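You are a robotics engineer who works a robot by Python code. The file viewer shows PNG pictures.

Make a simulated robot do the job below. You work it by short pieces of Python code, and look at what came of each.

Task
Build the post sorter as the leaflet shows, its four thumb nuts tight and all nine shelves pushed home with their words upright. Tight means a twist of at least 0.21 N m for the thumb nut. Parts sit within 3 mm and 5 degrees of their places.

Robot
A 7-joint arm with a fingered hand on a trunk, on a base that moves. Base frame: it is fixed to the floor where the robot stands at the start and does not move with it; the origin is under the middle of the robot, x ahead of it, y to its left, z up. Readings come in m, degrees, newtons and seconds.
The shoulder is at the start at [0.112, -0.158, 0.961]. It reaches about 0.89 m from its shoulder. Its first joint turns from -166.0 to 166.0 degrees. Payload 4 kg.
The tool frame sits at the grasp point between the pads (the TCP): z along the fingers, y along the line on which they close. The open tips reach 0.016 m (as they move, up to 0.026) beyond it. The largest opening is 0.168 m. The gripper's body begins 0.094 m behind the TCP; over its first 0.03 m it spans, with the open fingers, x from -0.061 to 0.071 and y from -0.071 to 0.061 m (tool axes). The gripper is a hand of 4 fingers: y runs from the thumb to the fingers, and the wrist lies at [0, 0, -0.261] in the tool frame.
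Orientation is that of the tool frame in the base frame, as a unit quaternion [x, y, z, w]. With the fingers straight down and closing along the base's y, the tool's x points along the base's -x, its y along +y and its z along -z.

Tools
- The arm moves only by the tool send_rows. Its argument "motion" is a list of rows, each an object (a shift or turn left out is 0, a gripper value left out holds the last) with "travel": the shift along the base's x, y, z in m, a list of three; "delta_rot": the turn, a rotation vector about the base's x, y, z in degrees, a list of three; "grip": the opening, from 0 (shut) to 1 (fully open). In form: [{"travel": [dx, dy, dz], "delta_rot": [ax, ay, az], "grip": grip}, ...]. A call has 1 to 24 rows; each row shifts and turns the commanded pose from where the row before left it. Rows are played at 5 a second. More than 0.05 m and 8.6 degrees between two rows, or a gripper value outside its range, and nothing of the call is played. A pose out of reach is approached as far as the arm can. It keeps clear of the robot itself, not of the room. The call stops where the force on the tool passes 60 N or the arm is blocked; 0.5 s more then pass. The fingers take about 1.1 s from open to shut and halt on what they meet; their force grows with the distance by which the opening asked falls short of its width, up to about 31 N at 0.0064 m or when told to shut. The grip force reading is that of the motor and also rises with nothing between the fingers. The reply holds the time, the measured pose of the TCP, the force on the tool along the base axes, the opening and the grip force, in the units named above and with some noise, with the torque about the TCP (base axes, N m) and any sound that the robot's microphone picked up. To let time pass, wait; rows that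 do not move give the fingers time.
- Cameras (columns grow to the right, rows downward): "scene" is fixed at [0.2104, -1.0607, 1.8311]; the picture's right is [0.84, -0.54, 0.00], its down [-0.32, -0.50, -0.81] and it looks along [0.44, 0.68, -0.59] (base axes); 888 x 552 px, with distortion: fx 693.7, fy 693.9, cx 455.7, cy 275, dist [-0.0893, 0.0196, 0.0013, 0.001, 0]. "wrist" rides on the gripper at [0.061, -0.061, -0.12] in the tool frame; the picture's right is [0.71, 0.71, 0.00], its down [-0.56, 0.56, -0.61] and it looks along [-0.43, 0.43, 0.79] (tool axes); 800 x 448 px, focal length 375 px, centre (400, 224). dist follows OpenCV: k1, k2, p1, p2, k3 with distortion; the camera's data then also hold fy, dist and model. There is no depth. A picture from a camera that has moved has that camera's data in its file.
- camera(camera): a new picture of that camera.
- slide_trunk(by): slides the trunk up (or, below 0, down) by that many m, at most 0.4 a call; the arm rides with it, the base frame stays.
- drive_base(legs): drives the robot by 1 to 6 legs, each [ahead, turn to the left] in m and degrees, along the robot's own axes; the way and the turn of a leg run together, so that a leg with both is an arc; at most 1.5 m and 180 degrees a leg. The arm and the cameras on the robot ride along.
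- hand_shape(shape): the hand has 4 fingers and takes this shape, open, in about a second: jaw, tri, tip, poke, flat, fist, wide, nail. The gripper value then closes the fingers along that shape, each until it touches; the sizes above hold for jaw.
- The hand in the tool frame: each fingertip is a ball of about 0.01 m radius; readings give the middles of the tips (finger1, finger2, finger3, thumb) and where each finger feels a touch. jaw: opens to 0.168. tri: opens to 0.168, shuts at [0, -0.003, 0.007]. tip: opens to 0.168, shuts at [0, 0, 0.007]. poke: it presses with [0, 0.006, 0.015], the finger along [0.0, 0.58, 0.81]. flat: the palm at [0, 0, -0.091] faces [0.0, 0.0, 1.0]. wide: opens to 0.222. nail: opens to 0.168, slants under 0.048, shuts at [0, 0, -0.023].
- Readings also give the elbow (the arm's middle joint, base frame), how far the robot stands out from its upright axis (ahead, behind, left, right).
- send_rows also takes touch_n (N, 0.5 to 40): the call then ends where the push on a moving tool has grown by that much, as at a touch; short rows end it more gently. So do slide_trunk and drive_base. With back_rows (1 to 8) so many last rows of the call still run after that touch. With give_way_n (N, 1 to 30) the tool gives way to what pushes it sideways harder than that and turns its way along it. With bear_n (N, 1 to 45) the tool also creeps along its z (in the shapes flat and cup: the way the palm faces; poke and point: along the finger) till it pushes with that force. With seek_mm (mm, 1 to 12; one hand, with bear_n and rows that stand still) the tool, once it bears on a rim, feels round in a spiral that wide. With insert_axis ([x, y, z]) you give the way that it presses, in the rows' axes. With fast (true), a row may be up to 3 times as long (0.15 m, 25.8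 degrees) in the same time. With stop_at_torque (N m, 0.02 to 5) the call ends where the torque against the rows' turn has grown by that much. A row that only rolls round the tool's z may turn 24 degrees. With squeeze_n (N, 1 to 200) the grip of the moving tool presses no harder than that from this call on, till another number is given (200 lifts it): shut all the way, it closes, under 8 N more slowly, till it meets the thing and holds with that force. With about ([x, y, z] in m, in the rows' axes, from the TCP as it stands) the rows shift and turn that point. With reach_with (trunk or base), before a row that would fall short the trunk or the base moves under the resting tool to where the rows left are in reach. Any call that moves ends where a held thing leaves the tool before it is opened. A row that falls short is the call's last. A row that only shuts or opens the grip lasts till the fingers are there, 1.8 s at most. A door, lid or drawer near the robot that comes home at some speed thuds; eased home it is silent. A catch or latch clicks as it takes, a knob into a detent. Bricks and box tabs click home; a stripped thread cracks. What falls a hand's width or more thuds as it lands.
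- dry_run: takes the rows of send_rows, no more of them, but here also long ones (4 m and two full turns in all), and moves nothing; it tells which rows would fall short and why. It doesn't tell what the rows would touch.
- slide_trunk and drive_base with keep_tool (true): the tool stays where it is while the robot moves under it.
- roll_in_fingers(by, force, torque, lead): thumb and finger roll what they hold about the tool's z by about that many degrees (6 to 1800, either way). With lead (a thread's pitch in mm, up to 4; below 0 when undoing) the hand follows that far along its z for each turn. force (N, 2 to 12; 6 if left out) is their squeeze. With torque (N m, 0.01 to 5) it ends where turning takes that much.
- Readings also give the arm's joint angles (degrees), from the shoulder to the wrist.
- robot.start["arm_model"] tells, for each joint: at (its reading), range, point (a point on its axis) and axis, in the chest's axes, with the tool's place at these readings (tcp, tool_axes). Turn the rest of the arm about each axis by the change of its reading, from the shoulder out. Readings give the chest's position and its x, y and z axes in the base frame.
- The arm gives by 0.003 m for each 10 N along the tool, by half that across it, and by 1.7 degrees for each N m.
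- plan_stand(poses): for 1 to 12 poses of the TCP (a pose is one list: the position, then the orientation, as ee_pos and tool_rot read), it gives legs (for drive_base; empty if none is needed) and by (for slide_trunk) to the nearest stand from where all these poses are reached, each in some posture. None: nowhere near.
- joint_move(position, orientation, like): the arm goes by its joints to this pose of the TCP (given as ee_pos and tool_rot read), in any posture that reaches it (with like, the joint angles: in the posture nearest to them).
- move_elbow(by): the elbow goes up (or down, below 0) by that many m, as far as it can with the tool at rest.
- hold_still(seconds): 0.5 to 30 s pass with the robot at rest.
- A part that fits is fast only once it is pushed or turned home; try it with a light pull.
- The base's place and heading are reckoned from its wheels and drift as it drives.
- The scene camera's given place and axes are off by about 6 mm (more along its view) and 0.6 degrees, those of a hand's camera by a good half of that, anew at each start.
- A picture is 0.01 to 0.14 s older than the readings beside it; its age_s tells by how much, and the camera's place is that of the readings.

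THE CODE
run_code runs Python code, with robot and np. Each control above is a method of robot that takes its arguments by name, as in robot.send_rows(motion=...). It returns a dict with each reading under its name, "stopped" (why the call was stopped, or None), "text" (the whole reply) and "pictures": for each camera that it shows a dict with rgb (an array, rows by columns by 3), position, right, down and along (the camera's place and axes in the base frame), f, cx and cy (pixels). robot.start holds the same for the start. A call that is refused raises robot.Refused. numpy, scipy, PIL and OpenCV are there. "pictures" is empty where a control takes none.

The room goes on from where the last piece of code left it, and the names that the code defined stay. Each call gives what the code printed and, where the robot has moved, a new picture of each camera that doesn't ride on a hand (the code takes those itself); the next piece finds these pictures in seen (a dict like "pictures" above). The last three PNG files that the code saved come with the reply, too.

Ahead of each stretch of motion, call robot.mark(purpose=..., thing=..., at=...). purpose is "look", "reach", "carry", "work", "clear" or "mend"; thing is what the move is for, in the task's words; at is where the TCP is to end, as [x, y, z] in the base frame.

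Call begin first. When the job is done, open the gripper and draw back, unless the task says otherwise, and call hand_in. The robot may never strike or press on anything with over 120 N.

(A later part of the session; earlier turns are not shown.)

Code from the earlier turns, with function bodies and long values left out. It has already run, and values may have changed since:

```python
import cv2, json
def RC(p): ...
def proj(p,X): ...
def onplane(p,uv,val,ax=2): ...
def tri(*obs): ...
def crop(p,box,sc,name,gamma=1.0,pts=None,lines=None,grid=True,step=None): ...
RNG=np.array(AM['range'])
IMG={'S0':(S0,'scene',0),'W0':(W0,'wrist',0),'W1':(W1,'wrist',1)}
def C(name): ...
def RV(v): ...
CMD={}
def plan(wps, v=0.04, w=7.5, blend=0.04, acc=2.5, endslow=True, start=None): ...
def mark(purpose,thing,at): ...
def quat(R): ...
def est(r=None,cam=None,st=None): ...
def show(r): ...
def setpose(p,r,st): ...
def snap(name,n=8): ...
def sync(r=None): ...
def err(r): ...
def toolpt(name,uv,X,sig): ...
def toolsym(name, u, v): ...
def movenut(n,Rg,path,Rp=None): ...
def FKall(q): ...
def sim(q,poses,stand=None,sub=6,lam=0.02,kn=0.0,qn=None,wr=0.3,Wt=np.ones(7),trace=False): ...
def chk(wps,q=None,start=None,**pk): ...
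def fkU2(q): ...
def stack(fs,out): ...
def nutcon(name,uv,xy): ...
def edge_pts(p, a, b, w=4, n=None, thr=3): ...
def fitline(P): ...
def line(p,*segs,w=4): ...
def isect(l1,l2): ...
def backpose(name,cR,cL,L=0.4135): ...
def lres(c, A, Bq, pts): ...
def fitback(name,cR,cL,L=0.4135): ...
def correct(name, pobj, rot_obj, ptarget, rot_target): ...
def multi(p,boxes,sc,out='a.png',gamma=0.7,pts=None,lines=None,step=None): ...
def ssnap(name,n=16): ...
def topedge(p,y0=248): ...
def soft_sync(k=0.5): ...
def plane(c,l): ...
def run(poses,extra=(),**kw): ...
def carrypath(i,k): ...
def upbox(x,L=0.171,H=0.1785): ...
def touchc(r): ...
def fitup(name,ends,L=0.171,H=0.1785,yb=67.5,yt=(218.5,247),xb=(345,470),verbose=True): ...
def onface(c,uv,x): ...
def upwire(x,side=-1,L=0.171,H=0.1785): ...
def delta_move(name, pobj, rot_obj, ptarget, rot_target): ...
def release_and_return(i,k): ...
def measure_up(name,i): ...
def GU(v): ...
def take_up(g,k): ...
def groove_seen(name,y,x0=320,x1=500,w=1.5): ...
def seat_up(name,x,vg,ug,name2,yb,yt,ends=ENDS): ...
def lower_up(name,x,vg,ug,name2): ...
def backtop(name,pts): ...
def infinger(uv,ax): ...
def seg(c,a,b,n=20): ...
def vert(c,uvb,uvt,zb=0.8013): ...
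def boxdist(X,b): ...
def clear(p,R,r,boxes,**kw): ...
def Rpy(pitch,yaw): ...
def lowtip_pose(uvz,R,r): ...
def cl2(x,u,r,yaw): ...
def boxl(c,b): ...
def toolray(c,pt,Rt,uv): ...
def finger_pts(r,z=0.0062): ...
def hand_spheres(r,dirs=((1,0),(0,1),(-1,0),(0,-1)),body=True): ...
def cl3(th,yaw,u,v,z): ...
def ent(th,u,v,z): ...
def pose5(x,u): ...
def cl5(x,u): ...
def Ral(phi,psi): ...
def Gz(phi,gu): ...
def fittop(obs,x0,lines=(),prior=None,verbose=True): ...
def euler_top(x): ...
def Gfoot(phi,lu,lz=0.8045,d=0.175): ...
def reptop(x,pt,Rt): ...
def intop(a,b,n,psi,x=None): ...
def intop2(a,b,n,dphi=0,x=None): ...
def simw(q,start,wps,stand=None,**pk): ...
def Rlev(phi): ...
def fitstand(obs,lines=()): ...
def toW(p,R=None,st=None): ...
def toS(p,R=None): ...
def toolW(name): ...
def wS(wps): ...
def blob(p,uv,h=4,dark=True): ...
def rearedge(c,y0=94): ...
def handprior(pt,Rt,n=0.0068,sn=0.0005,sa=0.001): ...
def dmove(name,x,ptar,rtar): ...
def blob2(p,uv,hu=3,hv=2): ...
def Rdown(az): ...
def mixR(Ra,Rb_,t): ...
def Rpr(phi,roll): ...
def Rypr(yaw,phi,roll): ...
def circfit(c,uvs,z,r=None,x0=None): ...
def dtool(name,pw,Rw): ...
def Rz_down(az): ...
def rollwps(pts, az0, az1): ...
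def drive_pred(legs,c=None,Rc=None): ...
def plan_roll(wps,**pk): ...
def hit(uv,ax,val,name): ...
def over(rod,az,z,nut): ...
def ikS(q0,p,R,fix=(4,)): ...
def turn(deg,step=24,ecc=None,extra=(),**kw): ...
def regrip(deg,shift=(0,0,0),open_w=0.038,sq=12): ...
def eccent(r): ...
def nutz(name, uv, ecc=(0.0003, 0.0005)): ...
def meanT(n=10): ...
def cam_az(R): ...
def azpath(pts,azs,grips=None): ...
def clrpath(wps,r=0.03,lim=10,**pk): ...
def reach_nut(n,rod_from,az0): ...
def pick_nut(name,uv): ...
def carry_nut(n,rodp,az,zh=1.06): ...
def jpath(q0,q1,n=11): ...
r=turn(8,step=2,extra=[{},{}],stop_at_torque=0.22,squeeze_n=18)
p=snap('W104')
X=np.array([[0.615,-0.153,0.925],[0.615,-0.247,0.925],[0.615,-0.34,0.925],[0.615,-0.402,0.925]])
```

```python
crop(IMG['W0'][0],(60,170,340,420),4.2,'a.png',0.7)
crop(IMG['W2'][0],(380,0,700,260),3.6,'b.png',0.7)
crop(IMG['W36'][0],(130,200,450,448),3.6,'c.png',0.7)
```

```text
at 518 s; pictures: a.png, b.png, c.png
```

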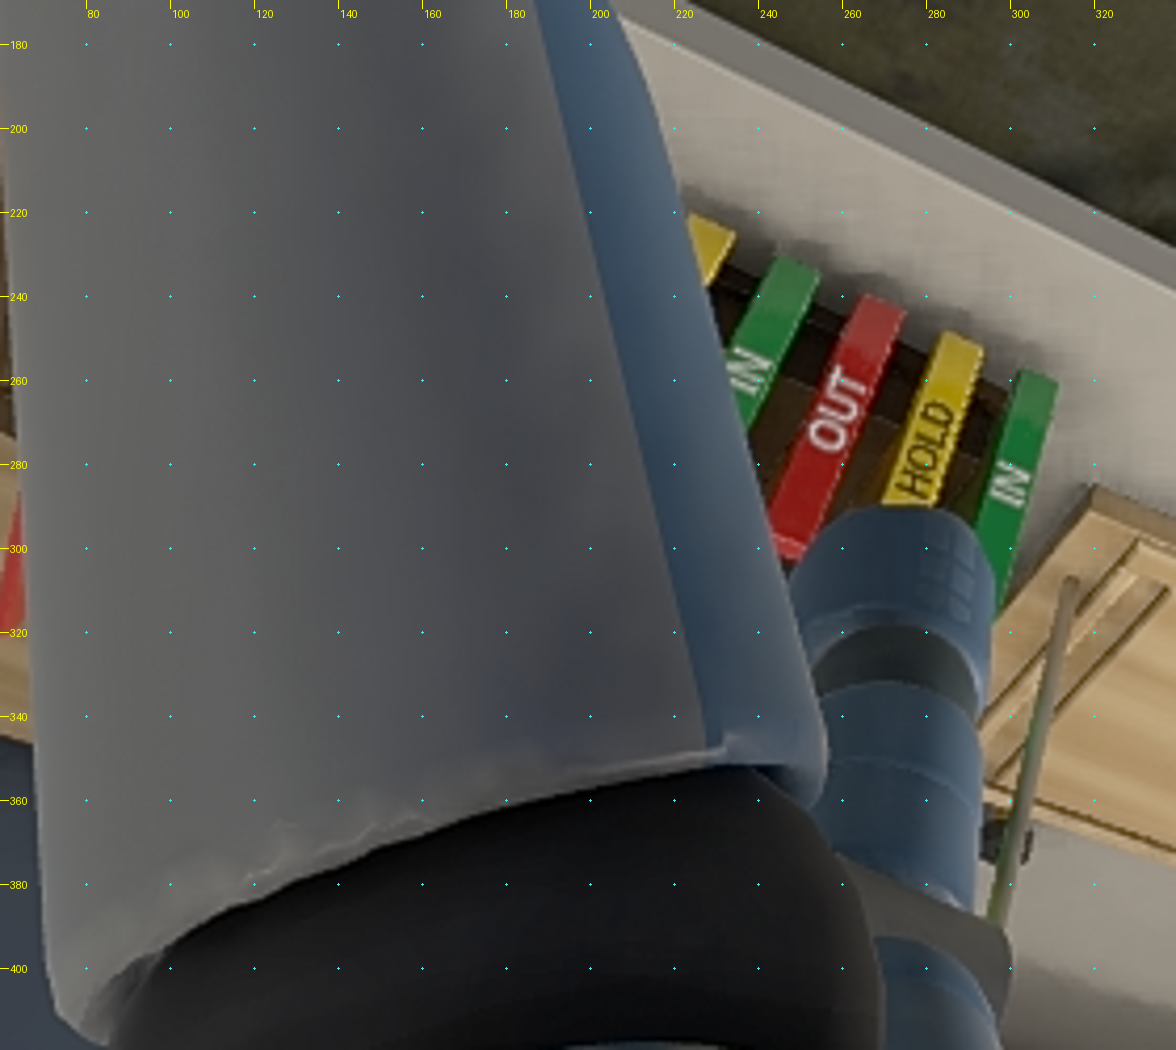

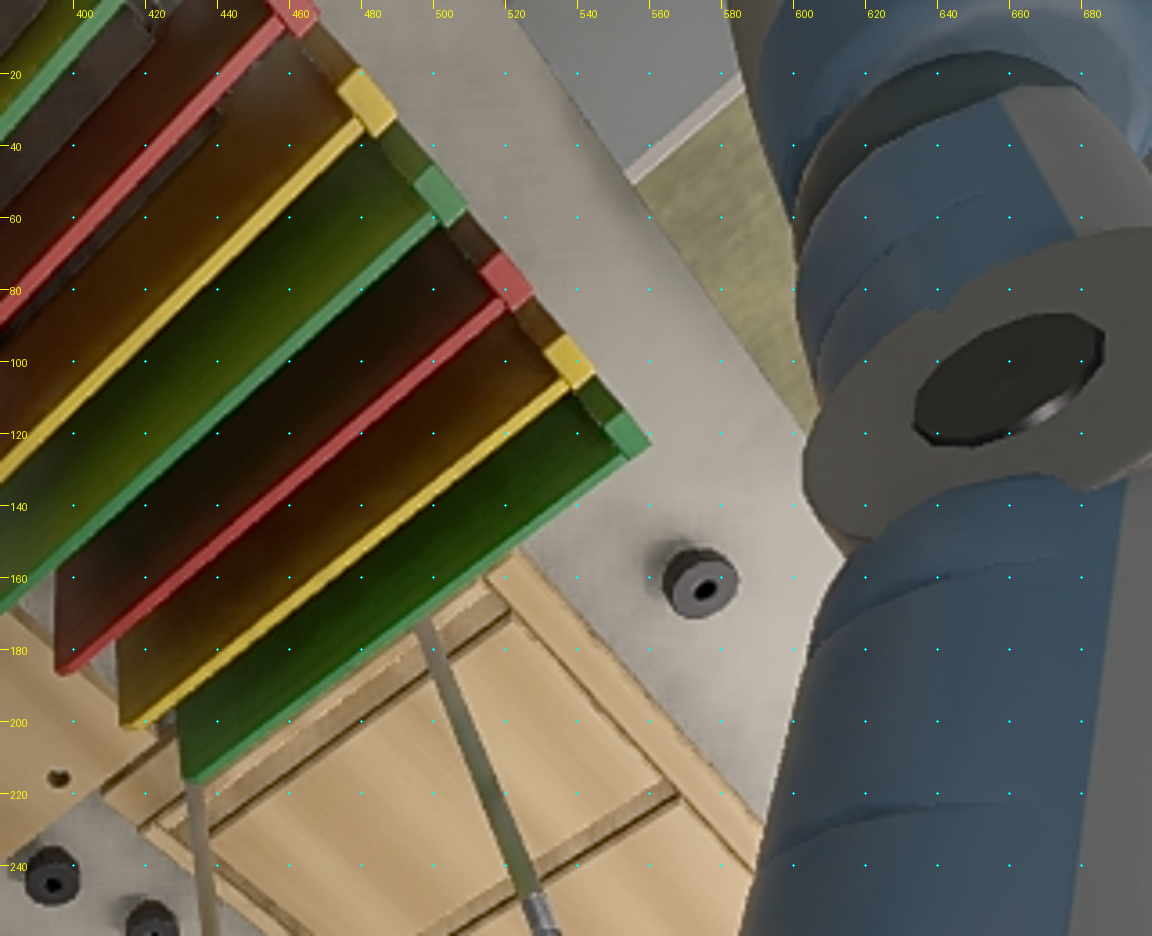

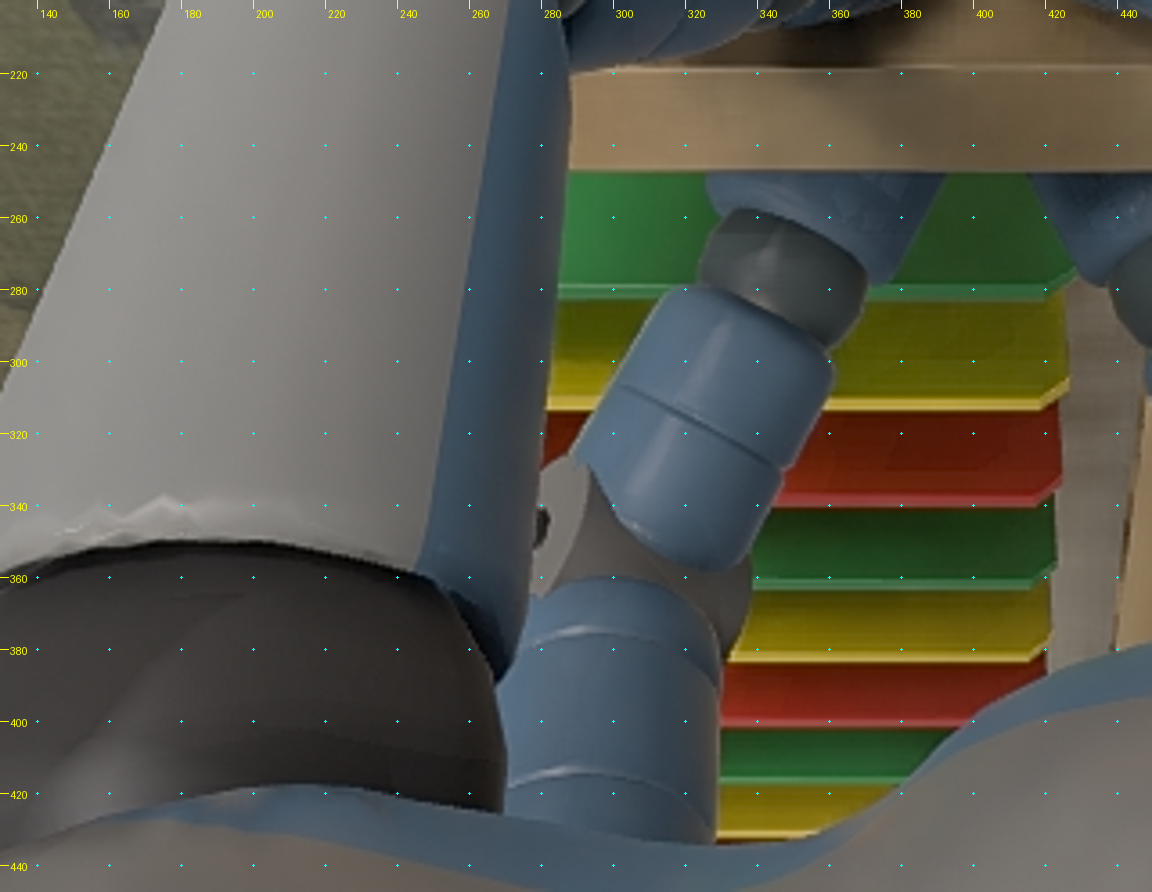

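```python
R_rack=Rpy(0,0);R_bay=RV([0,0,0.65])@RV([-90,0,0])@Rpy(0,0)
def ikG(q0,p,R,c,Rc,fix=(0,),it=40):
    q=np.array(q0,float)
    for k in range(it):
        a,b,J,_=FKall(q);e=np.r_[Rc.T@(p-c)-a,0.3*cv2.Rodrigues((Rc.T@R)@b.T)[0].ravel()];J[3:]*=0.3
        if np.linalg.norm(e)<1e-5: break
        for f_ in fix: J[:,f_]=0
        dq=np.degrees(J.T@np.linalg.solve(J@J.T+1e-5*np.eye(6),e));dq*=min(1,25/np.abs(dq).max());q=q+dq
    return q,np.linalg.norm(e)
def cyc(vr,vb,zb,zr=0.893):
    return [((0.56,vr,zr),R_rack),((0.615,vr,zr),R_rack),((0.43,vr,zr+0.01),R_rack),((0.47,vb,zb),R_bay),((0.675,vb,zb),R_bay),((0.60,vb,zb),R_bay)]
def trial(cx,cy,hd,cz,q1=0,verbose=False):
    c=np.array([cx,cy,cz]);Rc=RV([0,0,hd]);R0=R_rack;p0=np.array([0.56,-0.153,0.893])
    q,e=ikG([q1,15-q1,10,110,0,-30,135],p0,R0,c,Rc)
    wps=[]
    for vr,vb,zb in [(-0.153,0.295,0.865),(-0.34,0.295,0.952),(-0.402,0.027,0.952),(-0.215,0.027,0.865)]: wps+=[(np.array(a),b) for a,b in cyc(vr,vb,zb)]
    ps=plan(wps,start=dict(p=p0,R=R0),v=0.05,w=8.6,blend=0.01);tr=sim(q,ps,stand=(c,Rc),lam=0.005,trace=True,sub=1)
    errs=[np.linalg.norm(Rc@FKall(t)[0]+c-pp[0]) for t,pp in zip(tr,ps)]
    sv=[np.linalg.svd(FKall(t)[2]*np.array([1,1,1,.3,.3,.3])[:,None])[1][-1] for t in tr]
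    print((cx,cy,hd,cz,q1),'err',round(max(errs),3),'smin',round(min(sv),3),'min',tr.min(0).round(0),'max',tr.max(0).round(0),'travel',np.abs(np.diff(tr,axis=0)).sum(0).round(-1))
    return tr
for cx,cy,hd in [(-0.10,-0.03,5),(-0.14,-0.03,5),(-0.19,-0.04,5)]:
    for cz in (0.62,0.72,0.82):
        trial(cx,cy,hd,cz,q1=-20)
```

```text
(-0.1, -0.03, 5, 0.62, -20) err 0.135 smin 0.02 min [-85.  34. -45.  48. -84. -11.  37.] max [ 21. 126.  31. 132.  39.  14. 142.] travel [590. 690. 610. 600. 790. 140. 650.]
(-0.1, -0.03, 5, 0.72, -20) err 0.109 smin 0.025 min [-87.  37. -49.  77. -84. -30.  21.] max [ 22. 124.  30. 147.  44.   9. 119.] travel [570. 630. 630. 590. 800. 250. 520.]
(-0.1, -0.03, 5, 0.82, -20) err 0.061 smin 0.024 min [-97.  45. -24.  85. -84. -54. -16.] max [ 17. 127.  40. 147.  52.   8. 102.] travel [620. 630. 460. 560. 800. 460. 730.]
(-0.14, -0.03, 5, 0.62, -20) err 0.026 smin 0.028 min [-80.  24. -36.  31. -84. -10.  33.] max [ 19. 111.  38. 126.  35.  20. 146.] travel [570. 620. 560. 650. 770. 130. 680.]
(-0.14, -0.03, 5, 0.72, -20) err 0.025 smin 0.052 min [-82.  35. -33.  65. -84. -29.  25.] max [ 15. 104.  36. 145.  39.  -1. 124.] travel [520. 530. 560. 640. 780. 210. 550.]
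(-0.14, -0.03, 5, 0.82, -20) err 0.03 smin 0.026 min [-91.  40. -16.  76. -84. -52. -10.] max [ 13. 110.  44. 147.  46.  -1. 108.] travel [560. 550. 440. 620. 790. 390. 690.]
(-0.19, -0.04, 5, 0.62, -20) err 0.028 smin 0.013 min [-75.   1. -34.  26. -78. -11.  31.] max [ 53.  91.  40. 127.  38.  21. 141.] travel [560. 380. 600. 720. 670. 170. 700.]
(-0.19, -0.04, 5, 0.72, -20) err 0.0 smin 0.054 min [-76.  25. -19.  45. -81. -29.  31.] max [ 14. 101.  42. 136.  37.   4. 129.] travel [520. 530. 510. 660. 720. 210. 590.]
(-0.19, -0.04, 5, 0.82, -20) err 0.001 smin 0.035 min [-83.  33.  -7.  63. -83. -51.   9.] max [ 12. 104.  49. 147.  42.  -6. 114.] travel [530. 520. 430. 650. 770. 330. 610.]
at 518 s; pictures: none, as the robot has not moved
```

```python
def sim2(q,poses,stand,sub=2,lam=0.004,wr=0.3,marg=3.0):
    c,Rc=stand;q=np.array(q,float);out=[];pp,Rp,_,_=FKall(q);lo=RNG[:,0]+marg;hi=RNG[:,1]-marg;mid=(lo+hi)/2;half=(hi-lo)/2
    for p,R,*_ in poses:
        p=Rc.T@(p-c);R=Rc.T@R;dr=cv2.Rodrigues(R@Rp.T)[0].ravel()
        for k in range(1,sub+1):
            pt=pp+(p-pp)*k/sub;Rt=cv2.Rodrigues(dr*k/sub)[0]@Rp
            for it in range(2):
                a,b,J,_=FKall(q);e=np.r_[pt-a,wr*cv2.Rodrigues(Rt@b.T)[0].ravel()];J[3:]*=wr;W=np.ones(7)
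                for rep in range(3):
                    Jw=J*W;dq=np.degrees(W*(Jw.T@np.linalg.solve(Jw@Jw.T+lam**2*np.eye(6),e)))
                    bad=((q+dq<lo)&(dq<0))|((q+dq>hi)&(dq>0))
                    if not (bad&(W>0)).any(): break
                    W[bad]=0
                q=np.clip(q+dq,RNG[:,0],RNG[:,1])
        pp,Rp=p,R;out.append(q.copy())
    return np.array(out)
VR=-0.153-0.0311*np.arange(9);ORDER=[0,3,6,1,4,7,2,5,8];VB=[0.270,0.136,0.002];ZB=[0.865,0.908,0.952]
def trial(cx,cy,hd,cz,q1=0,off=0.022,ret=False):
    c=np.array([cx,cy,cz]);Rc=RV([0,0,hd]);R0=R_rack;p0=np.array([0.56,-0.153,0.893])
    q,e=ikG([q1,15-q1,10,110,0,-30,135],p0,R0,c,Rc)
    wps=[]
    for i,k in enumerate(ORDER): wps+=[(np.array(a),b) for a,b in cyc(VR[k],VB[i//3]+off,ZB[i%3])]
    ps=plan(wps,start=dict(p=p0,R=R0),v=0.05,w=8.6,blend=0.01);tr=sim2(q,ps,(c,Rc),sub=1)
    errs=[np.linalg.norm(Rc@FKall(t)[0]+c-pp[0]) for t,pp in zip(tr,ps)]
    sv=[np.linalg.svd(FKall(t)[2]*np.array([1,1,1,.3,.3,.3])[:,None])[1][-1] for t in tr]
    print((cx,cy,hd,cz,q1),'err',round(max(errs),3),'smin',round(min(sv),3),'min',tr.min(0).round(0),'max',tr.max(0).round(0),'trav',int(np.abs(np.diff(tr,axis=0)).sum()))
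    if ret: return tr,ps
for cx,cy,hd in [(-0.16,-0.05,8),(-0.19,-0.04,3),(-0.22,-0.05,4),(-0.19,0.0,-6)]:
    for cz in (0.72,0.78):
        for q1 in (-20,40): trial(cx,cy,hd,cz,q1)
```

```text
(-0.16, -0.05, 8, 0.72, -20) err 0.019 smin 0.058 min [-80.  24. -42.  52. -80. -31.  30.] max [ 55. 112.  36. 144.  40.   1. 122.] trav 8717
(-0.16, -0.05, 8, 0.72, 40) err 0.007 smin 0.056 min [ -8. -97. -38.  53. -52. -28.  44.] max [ 91. -22.  39. 144.  79.   1. 142.] trav 8447
(-0.16, -0.05, 8, 0.78, -20) err 0.034 smin 0.044 min [-86.  37. -11.  56. -81. -44.  22.] max [  5. 131.  49. 143.  42.  -1. 121.] trav 8830
(-0.16, -0.05, 8, 0.78, 40) err 0.011 smin 0.045 min [   4. -111.  -23.   56.  -51.  -39.   51.] max [103. -22.  47. 143.  81.  -5. 153.] trav 8670
(-0.19, -0.04, 3, 0.72, -20) err 0.0 smin 0.05 min [-78.  25. -21.  42. -81. -31.  29.] max [ 12. 104.  42. 137.  37.   5. 128.] trav 8332
(-0.19, -0.04, 3, 0.72, 40) err 0.0 smin 0.052 min [-35. -66. -37.  49. -55. -29.  43.] max [ 72.  -9.  40. 144.  72.   2. 134.] trav 7979
(-0.19, -0.04, 3, 0.78, -20) err 0.013 smin 0.05 min [-82.  30. -11.  55. -81. -43.  21.] max [  7. 112.  46. 143.  39.  -5. 120.] trav 8339
(-0.19, -0.04, 3, 0.78, 40) err 0.002 smin 0.049 min [-10. -91. -23.  55. -51. -38.  50.] max [ 87. -26.  47. 143.  77.  -5. 148.] trav 8390
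(-0.22, -0.05, 4, 0.72, -20) err 0.021 smin 0.008 min [-98.   7. -14.  18. -77. -29.  36.] max [  6. 126.  55. 131.  36.  14. 137.] trav 8627
(-0.22, -0.05, 4, 0.72, 40) err 0.028 smin 0.008 min [-45. -42. -31.  22. -74. -31.  37.] max [ 55.  68.  54. 143.  64.  12. 135.] trav 7890
(-0.22, -0.05, 4, 0.78, -20) err 0.0 smin 0.048 min [-76.  22.  -6.  40. -78. -41.  26.] max [  8. 103.  51. 139.  39.  -1. 123.] trav 8307
(-0.22, -0.05, 4, 0.78, 40) err 0.001 smin 0.049 min [-18. -86. -21.  43. -52. -39.  46.] max [ 78. -16.  53. 144.  73.  -2. 146.] trav 8188
(-0.19, 0.0, -6, 0.72, -20) err 0.0 smin 0.064 min [-85.  29. -24.  51. -81. -31.  25.] max [ 10.  99.  44. 140.  33.   2. 130.] trav 8303
(-0.19, 0.0, -6, 0.72, 40) err 0.001 smin 0.066 min [-44. -63. -37.  59. -57. -29.  46.] max [ 63.  -6.  36. 144.  71.  -1. 132.] trav 7945
(-0.19, 0.0, -6, 0.78, -20) err 0.014 smin 0.048 min [-100.   30.  -19.   41.  -81.  -44.   17.] max [ 13. 131.  56. 142.  34.  -0. 127.] trav 8600
(-0.19, 0.0, -6, 0.78, 40) err 0.0 smin 0.048 min [-14. -92. -24.  62. -55. -40.  51.] max [ 79. -21.  44. 144.  76.  -8. 142.] trav 8344
at 518 s; pictures: none, as the robot has not moved
```

```python
X=np.array([[-0.48,0.25,0],[-0.48,-0.32,0],[-0.2,-0.32,0],[-0.2,0.25,0]])
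for k in IMG:
    if k[0]!='W': continue
    c=C(k);Y=(X-c['position'])@RC(c)
    if (Y[:,2]<0.05).any(): continue
    uv=proj(c,X);ok=(uv[:,0]>0)&(uv[:,0]<800)&(uv[:,1]>0)&(uv[:,1]<448)
    if ok.sum()>=3: print(k,IMG[k][2],c['position'].round(2),uv.round(0).tolist())
```

```text
W22 2 [0.75 0.42 1.12] [[-66.0, 13.0], [55.0, 194.0], [133.0, 194.0], [40.0, 14.0]]
W23 2 [0.76 0.43 1.11] [[-72.0, 0.0], [52.0, 185.0], [130.0, 186.0], [35.0, 2.0]]
W24 2 [0.76 0.42 1.1 ] [[-72.0, 6.0], [53.0, 189.0], [131.0, 190.0], [35.0, 7.0]]
W50 2 [ 1.01 -0.49  1.11] [[276.0, 433.0], [398.0, 477.0], [405.0, 425.0], [276.0, 383.0]]
W64 4 [0.9  0.32 1.19] [[592.0, 255.0], [742.0, 192.0], [735.0, 135.0], [570.0, 211.0]]
W65 4 [0.9  0.32 1.17] [[591.0, 260.0], [744.0, 198.0], [737.0, 141.0], [570.0, 216.0]]
W66 4 [0.9  0.32 1.16] [[592.0, 261.0], [744.0, 199.0], [737.0, 142.0], [571.0, 217.0]]
W67 4 [0.91 0.37 1.16] [[397.0, 308.0], [515.0, 315.0], [533.0, 274.0], [403.0, 265.0]]
W68 4 [0.9  0.32 1.15] [[593.0, 262.0], [747.0, 201.0], [740.0, 143.0], [572.0, 219.0]]
W69 4 [0.91 0.36 1.15] [[443.0, 305.0], [567.0, 300.0], [580.0, 255.0], [443.0, 262.0]]
W70 4 [0.91 0.36 1.15] [[445.0, 306.0], [570.0, 301.0], [584.0, 257.0], [446.0, 263.0]]
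W71 4 [0.91 0.36 1.15] [[446.0, 307.0], [570.0, 301.0], [584.0, 257.0], [446.0, 264.0]]
W72 4 [0.91 0.38 1.15] [[363.0, 308.0], [479.0, 324.0], [500.0, 285.0], [373.0, 265.0]]
W78 4 [ 0.75 -0.17  1.15] [[639.0, 225.0], [784.0, 93.0], [722.0, 51.0], [583.0, 200.0]]
W80 4 [ 0.74 -0.17  1.15] [[658.0, 216.0], [806.0, 71.0], [737.0, 32.0], [599.0, 192.0]]
W81 4 [ 0.75 -0.17  1.15] [[655.0, 215.0], [803.0, 71.0], [735.0, 32.0], [596.0, 191.0]]
W82 4 [ 0.75 -0.17  1.15] [[658.0, 215.0], [807.0, 71.0], [739.0, 31.0], [598.0, 191.0]]
W88 4 [ 0.88 -0.16  1.15] [[613.0, 260.0], [752.0, 160.0], [708.0, 117.0], [568.0, 232.0]]
W90 4 [ 0.88 -0.16  1.15] [[617.0, 262.0], [758.0, 161.0], [712.0, 118.0], [571.0, 233.0]]
W91 4 [ 0.88 -0.16  1.15] [[617.0, 262.0], [758.0, 161.0], [713.0, 117.0], [572.0, 233.0]]
W94 4 [0.59 0.39 0.96] [[-81.0, 6.0], [60.0, 212.0], [149.0, 212.0], [45.0, 7.0]]
W95 4 [0.77 0.32 1.18] [[588.0, 237.0], [747.0, 166.0], [738.0, 102.0], [564.0, 190.0]]
W96 4 [0.78 0.31 1.16] [[590.0, 240.0], [751.0, 169.0], [742.0, 105.0], [566.0, 193.0]]
W97 4 [0.79 0.36 1.16] [[431.0, 290.0], [558.0, 288.0], [575.0, 240.0], [433.0, 243.0]]
W98 4 [0.79 0.36 1.15] [[441.0, 286.0], [570.0, 281.0], [585.0, 233.0], [442.0, 239.0]]
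W99 4 [0.79 0.36 1.15] [[440.0, 287.0], [569.0, 282.0], [584.0, 233.0], [441.0, 240.0]]
at 518 s; pictures: none, as the robot has not moved
```

```python
for k,f in (('W94','a.png'),('W88','b.png'),('W95','c.png')):
    c=C(k);L=[seg(c,X[i],X[(i+1)%4]) for i in range(4)]
    crop(IMG[k][0],(0,0,800,448),1.4,f,0.7,lines=L)
```

```text
at 518 s; pictures: a.png, b.png, c.png
```

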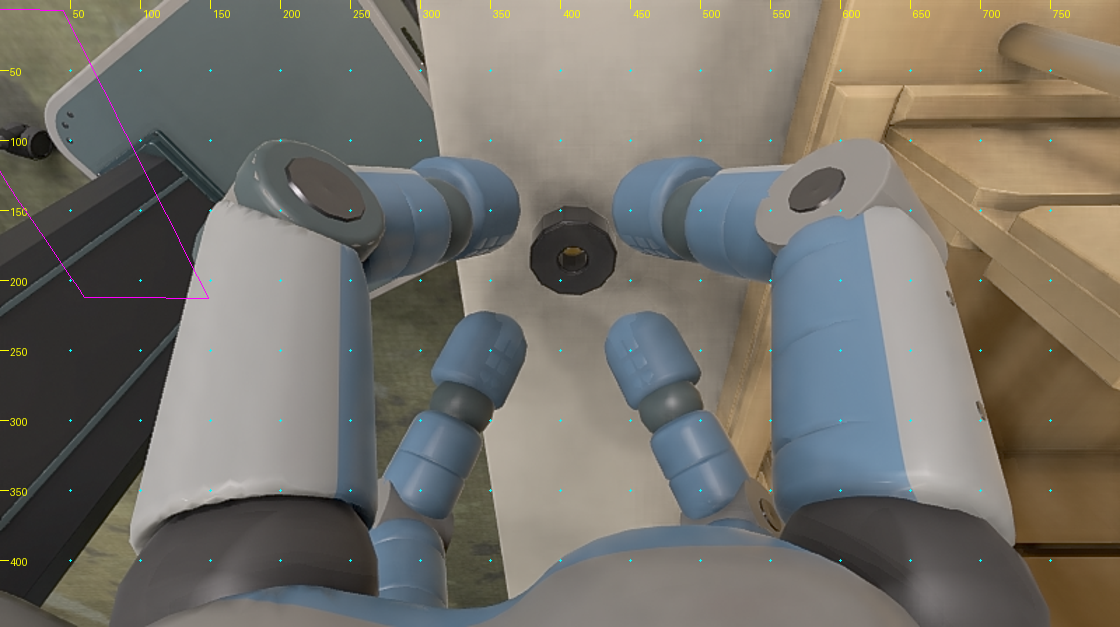

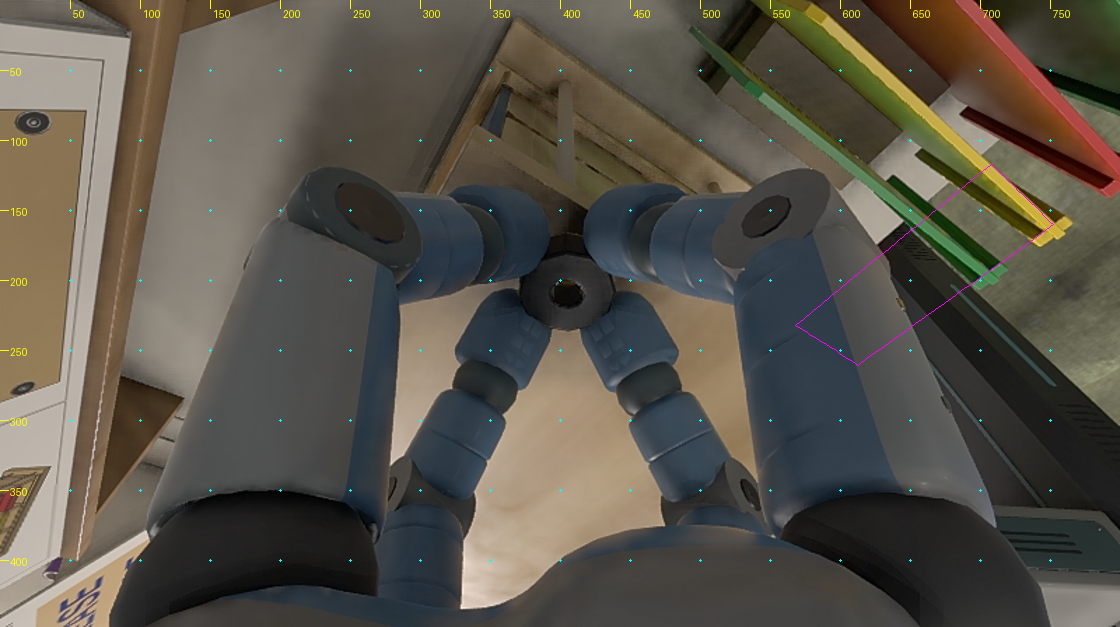

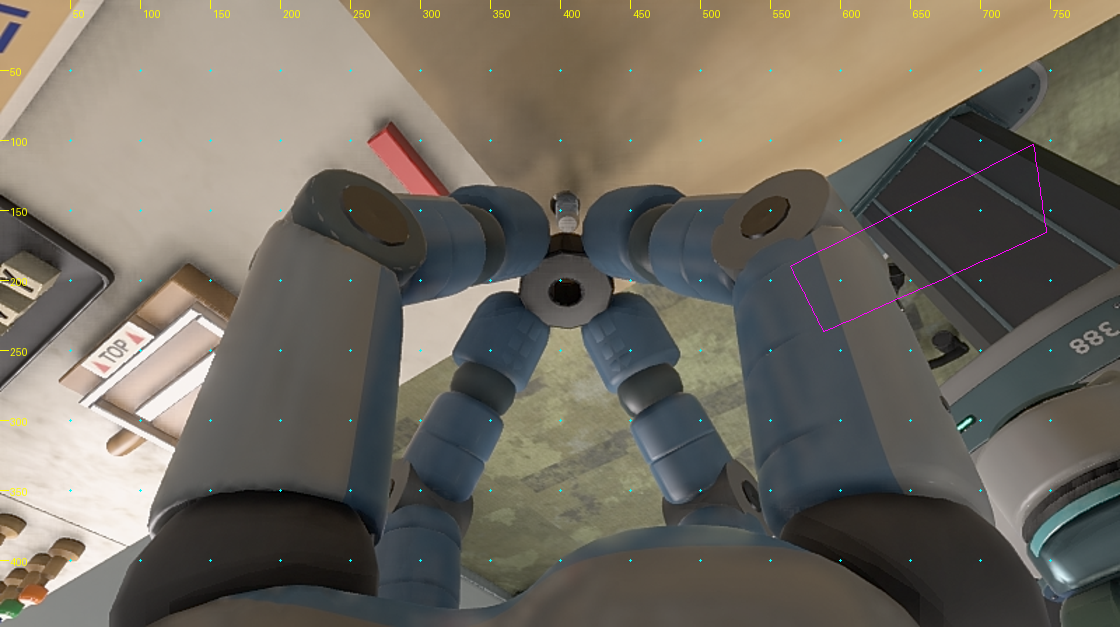

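```python
crop(IMG['W94'][0],(0,40,110,170),7,'a.png',0.55)
crop(IMG['W95'][0],(600,160,740,290),7,'b.png',0.55)
for k,uv in (('W94',(25,102)),('W95',(640,196)),('W95',(675,245))): print(k,onplane(C(k),uv,0.03).round(3))
print(tri((C('W94'),(25,102)),(C('W95'),(640,196))))
X0=np.array([[-0.4,-0.02,0.03],[-0.6,-0.05,0.45]])
for k in IMG:
    if k[0]!='W': continue
    c=C(k);Y=(X0-c['position'])@RC(c)
    if Y[0,2]<0.05: continue
    uv=proj(c,X0);ok=(uv[:,0]>0)&(uv[:,0]<800)&(uv[:,1]>0)&(uv[:,1]<448)
    if ok[0] and (uv[0,0]<150 or uv[0,0]>650 or uv[0,1]<120 or 330<uv[0,0]<470): print(k,IMG[k][2],c['position'].round(2),uv.round(0).tolist())
```

```text
W94 [-0.345  0.045  0.03 ]
W95 [-0.364  0.033  0.03 ]
W95 [-0.697 -0.024  0.03 ]
(array([-0.4439,  0.011 , -0.0589]), [array([-3. ,  0.3]), array([-0.7, -1.4])])
W22 2 [0.75 0.42 1.12] [[19.0, 116.0], [-218.0, 203.0]]
W23 2 [0.76 0.43 1.11] [[14.0, 106.0], [-226.0, 191.0]]
W24 2 [0.76 0.42 1.1 ] [[15.0, 111.0], [-225.0, 199.0]]
W64 4 [0.9  0.32 1.19] [[658.0, 218.0], [752.0, 333.0]]
W65 4 [0.9  0.32 1.17] [[659.0, 224.0], [752.0, 341.0]]
W66 4 [0.9  0.32 1.16] [[659.0, 225.0], [753.0, 342.0]]
W67 4 [0.91 0.37 1.16] [[458.0, 305.0], [468.0, 421.0]]
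W68 4 [0.9  0.32 1.15] [[661.0, 227.0], [755.0, 345.0]]
W72 4 [0.91 0.38 1.15] [[424.0, 310.0], [424.0, 425.0]]
W78 4 [ 0.75 -0.17  1.15] [[688.0, 166.0], [849.0, 265.0]]
W80 4 [ 0.74 -0.17  1.15] [[707.0, 152.0], [887.0, 248.0]]
W81 4 [ 0.75 -0.17  1.15] [[704.0, 152.0], [881.0, 248.0]]
W82 4 [ 0.75 -0.17  1.15] [[707.0, 152.0], [886.0, 248.0]]
W85 4 [0.59 0.32 0.96] [[1.0, 101.0], [-320.0, 208.0]]
W88 4 [ 0.88 -0.16  1.15] [[664.0, 213.0], [791.0, 320.0]]
W90 4 [ 0.88 -0.16  1.15] [[668.0, 215.0], [798.0, 322.0]]
W91 4 [ 0.88 -0.16  1.15] [[669.0, 214.0], [798.0, 322.0]]
W94 4 [0.59 0.39 0.96] [[19.0, 126.0], [-273.0, 238.0]]
W95 4 [0.77 0.32 1.18] [[657.0, 196.0], [758.0, 313.0]]
W96 4 [0.78 0.31 1.16] [[660.0, 199.0], [763.0, 319.0]]
at 518 s; pictures: a.png, b.png
```

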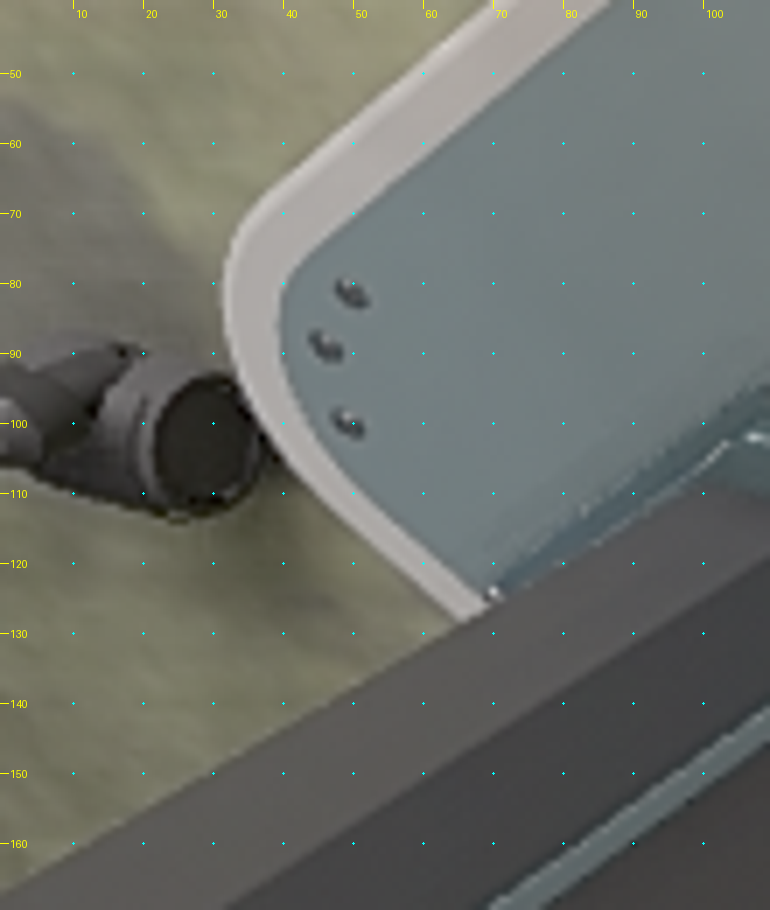

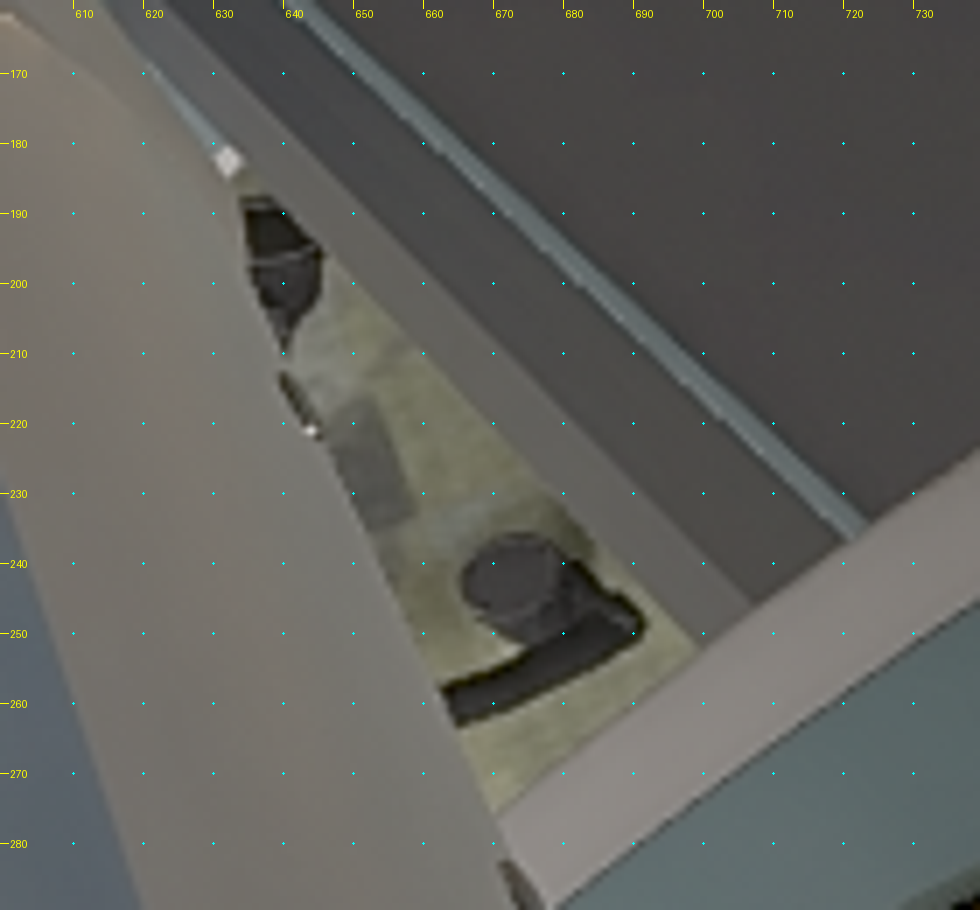

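```python
CC=np.array([-0.565,0.255]);CAST=np.array([np.r_[CC+0.305*np.array([np.cos(a),np.sin(a)]),0.03] for a in np.radians(-43.7+72*np.arange(5))]);print(CAST.round(3))
X0=np.array([CAST[1],[CC[0],CC[1],0.1],[CC[0]+0.2,CC[1],0.48]])
# rough mask of the hand in the picture: variance over many pictures
A=np.array([IMG[k][0]['rgb'].mean(2) for k in IMG if k[0]=='W' and int(k[1:].rstrip('abcdef') or 0)>=60])
for k in IMG:
    if k[0]!='W': continue
    c=C(k);Y=(X0-c['position'])@RC(c)
    if (Y[:,2]<0.05).all(): continue
    uv=proj(c,X0);ok=(uv[:,0]>0)&(uv[:,0]<800)&(uv[:,1]>0)&(uv[:,1]<448)&(Y[:,2]>0.05)
    if ok.any(): print(k,IMG[k][2],c['position'].round(2),[tuple(x) if o else None for x,o in zip(uv.round(0).astype(int).tolist(),ok)])
```

```text
[[-0.344  0.044  0.03 ]
 [-0.296  0.4    0.03 ]
 [-0.62   0.555  0.03 ]
 [-0.867  0.296  0.03 ]
 [-0.697 -0.02   0.03 ]]
W50 2 [ 1.01 -0.49  1.11] [(242, 395), None, None]
W63 4 [0.81 0.26 1.19] [(699, 129), None, None]
W64 4 [0.9  0.32 1.19] [(545, 248), (606, 284), (641, 337)]
W65 4 [0.9  0.32 1.17] [(545, 252), (606, 289), (641, 344)]
W66 4 [0.9  0.32 1.16] [(545, 254), (606, 290), (642, 346)]
W67 4 [0.91 0.37 1.16] [(367, 283), (394, 337), (398, 394)]
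W68 4 [0.9  0.32 1.15] [(545, 255), (607, 292), (643, 349)]
W69 4 [0.91 0.36 1.15] [(409, 284), (444, 334), (454, 392)]
W70 4 [0.91 0.36 1.15] [(412, 286), (446, 336), (457, 393)]
W71 4 [0.91 0.36 1.15] [(412, 287), (447, 337), (457, 395)]
W72 4 [0.91 0.38 1.15] [(335, 281), (357, 336), (356, 395)]
W74 4 [ 0.69 -0.18  1.18] [(775, 61), None, None]
W75 4 [ 0.69 -0.15  1.15] [(792, 55), None, None]
W76 4 [ 0.69 -0.18  1.17] [(780, 61), None, None]
W77 4 [ 0.69 -0.18  1.16] [(785, 65), None, None]
W78 4 [ 0.75 -0.17  1.15] [(578, 241), (667, 250), (692, 317)]
W79 4 [ 0.7  -0.18  1.15] [(759, 102), None, None]
W80 4 [ 0.74 -0.17  1.15] [(596, 235), (690, 240), (719, 309)]
W81 4 [ 0.75 -0.17  1.15] [(593, 234), (686, 239), (715, 308)]
W82 4 [ 0.75 -0.17  1.15] [(595, 234), (689, 239), (718, 308)]
W86 4 [ 0.83 -0.17  1.17] [(760, 126), None, None]
W87 4 [ 0.83 -0.18  1.16] [(766, 128), None, None]
W88 4 [ 0.88 -0.16  1.15] [(558, 269), (636, 286), (657, 353)]
W89 4 [ 0.84 -0.18  1.15] [(726, 162), None, None]
W90 4 [ 0.88 -0.16  1.15] [(561, 271), (640, 288), (662, 355)]
W91 4 [ 0.88 -0.16  1.15] [(562, 271), (640, 288), (662, 355)]
W95 4 [0.77 0.32 1.18] [(538, 229), (603, 266), (639, 318)]
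W96 4 [0.78 0.31 1.16] [(540, 233), (606, 270), (642, 324)]
W97 4 [0.79 0.36 1.16] [(397, 265), (431, 320), (440, 375)]
W98 4 [0.79 0.36 1.15] [(406, 263), (442, 316), (452, 372)]
W99 4 [0.79 0.36 1.15] [(405, 264), (441, 317), (452, 373)]
at 518 s; pictures: none, as the robot has not moved
```

```python
for k,f in (('W71','a.png'),('W80','b.png'),('W86','c.png')):
    c=C(k);L=[]
    for x in CAST:
        try: L.append(seg(c,x,np.r_[CC,0.1]))
        except Exception: pass
    crop(IMG[k][0],(300,0,800,448),2.2,f,0.6,lines=L)
```

```text
at 518 s; pictures: a.png, b.png, c.png
```

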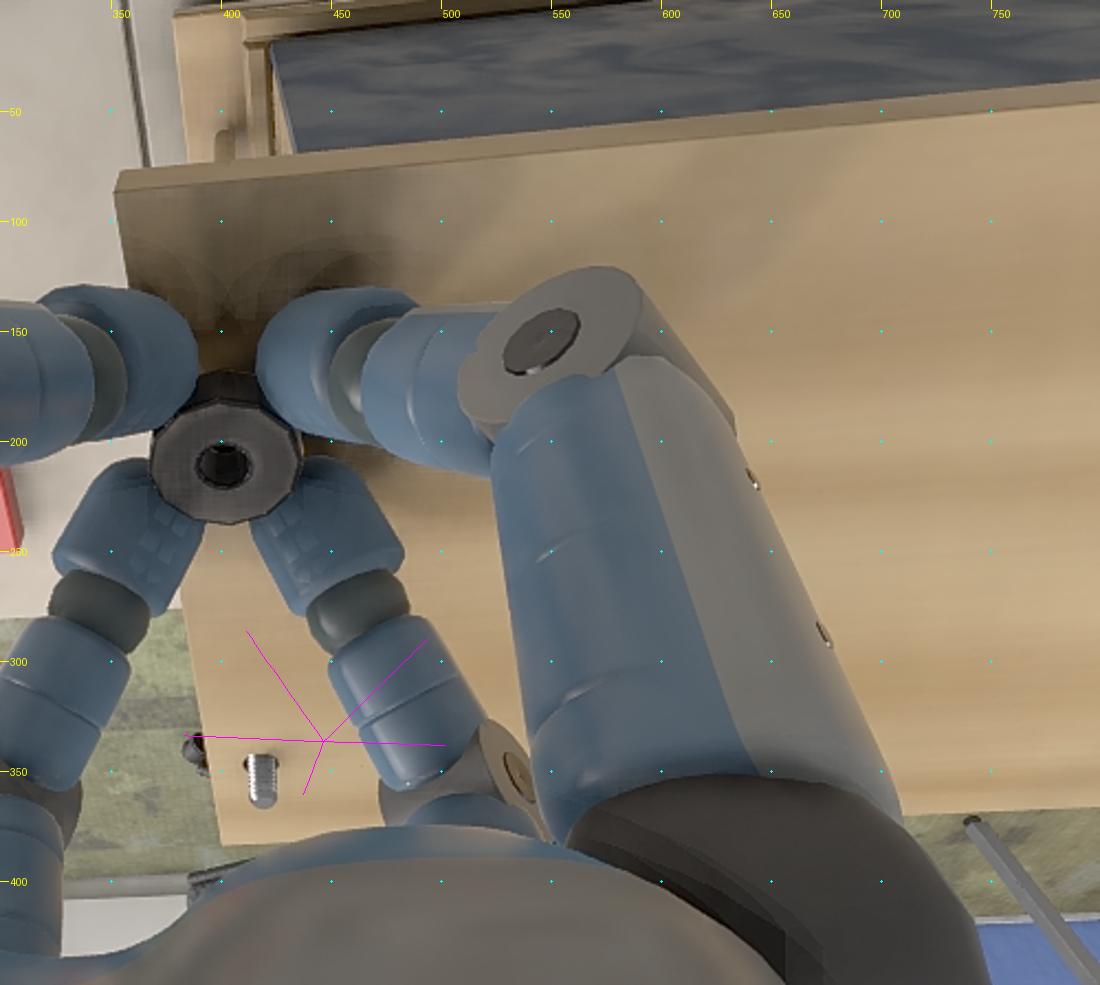

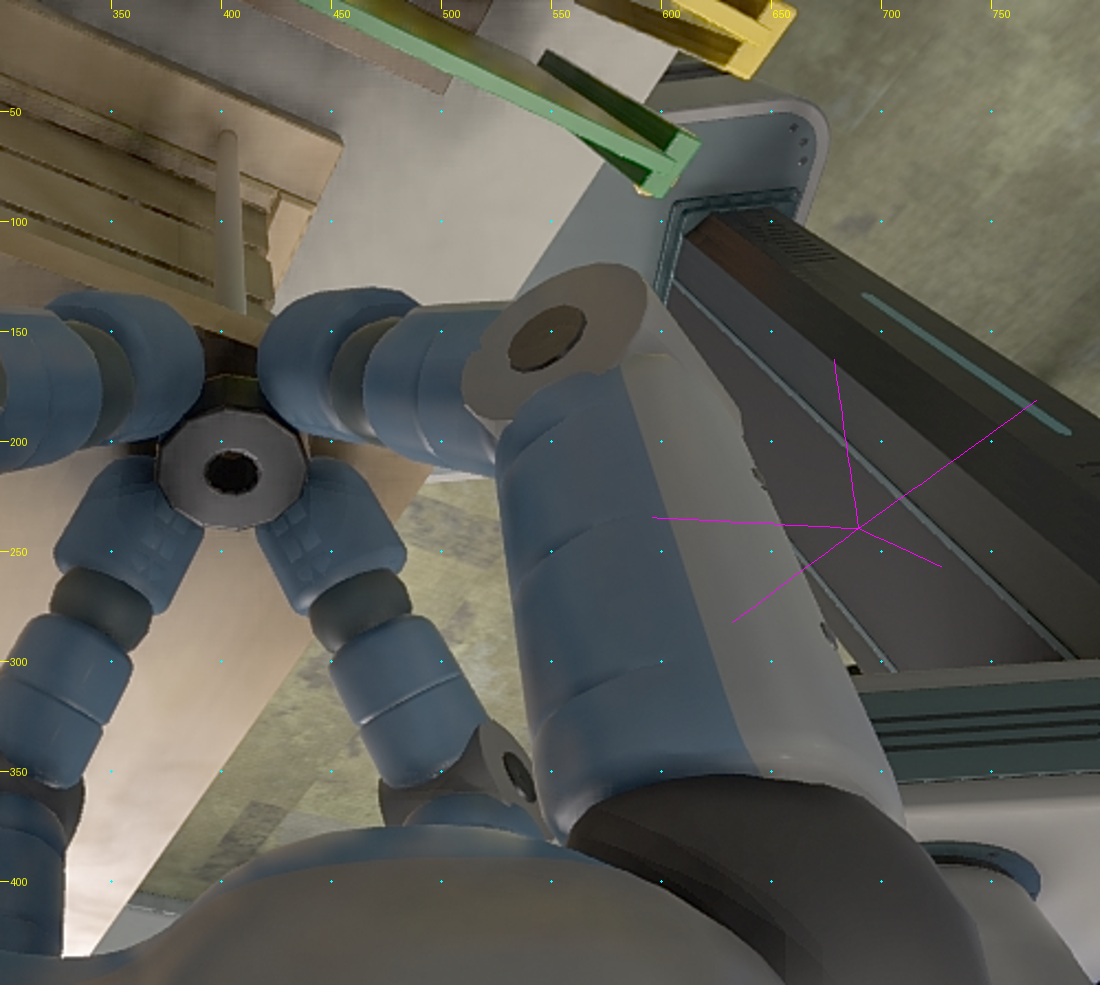

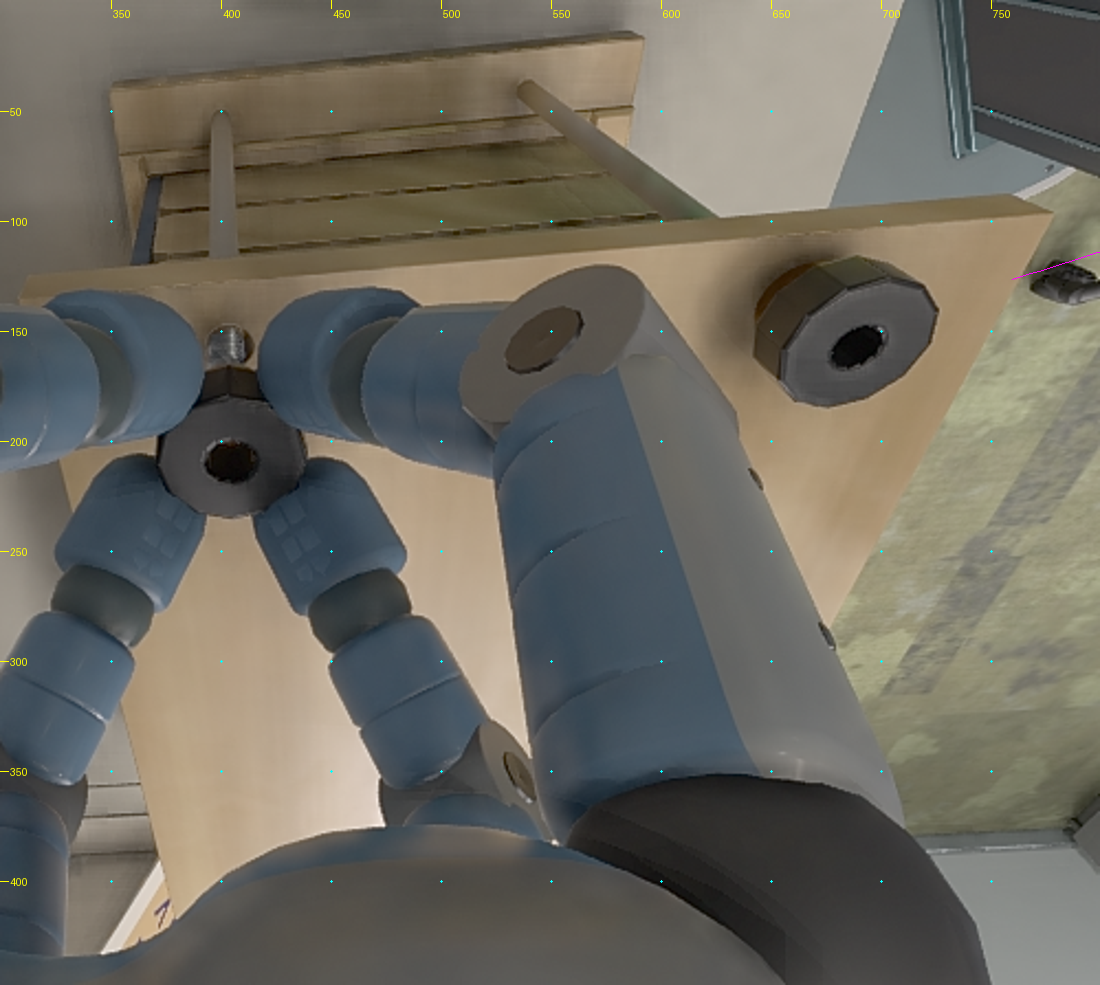

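```python
print(onplane(C('W86'),(780,126),0.03).round(3),onplane(C('W71'),(387,340),0.03).round(3))
k='W97';c=C(k);L=[seg(c,x,np.r_[CC,0.1]) for x in CAST]
crop(IMG[k][0],(320,210,560,400),4.5,'a.png',0.6,lines=L)
k='W50';c=C(k);L=[seg(c,x,np.r_[CC,0.1]) for x in CAST]
crop(IMG[k][0],(100,300,400,448),3.5,'b.png',0.6,lines=L)
k='W76';c=C(k)
crop(IMG[k][0],(560,0,800,448),2.2,'c.png',0.6)
```

```text
[-0.36   0.403  0.03 ] [-0.67   0.543  0.03 ]
at 518 s; pictures: a.png, b.png, c.png
```

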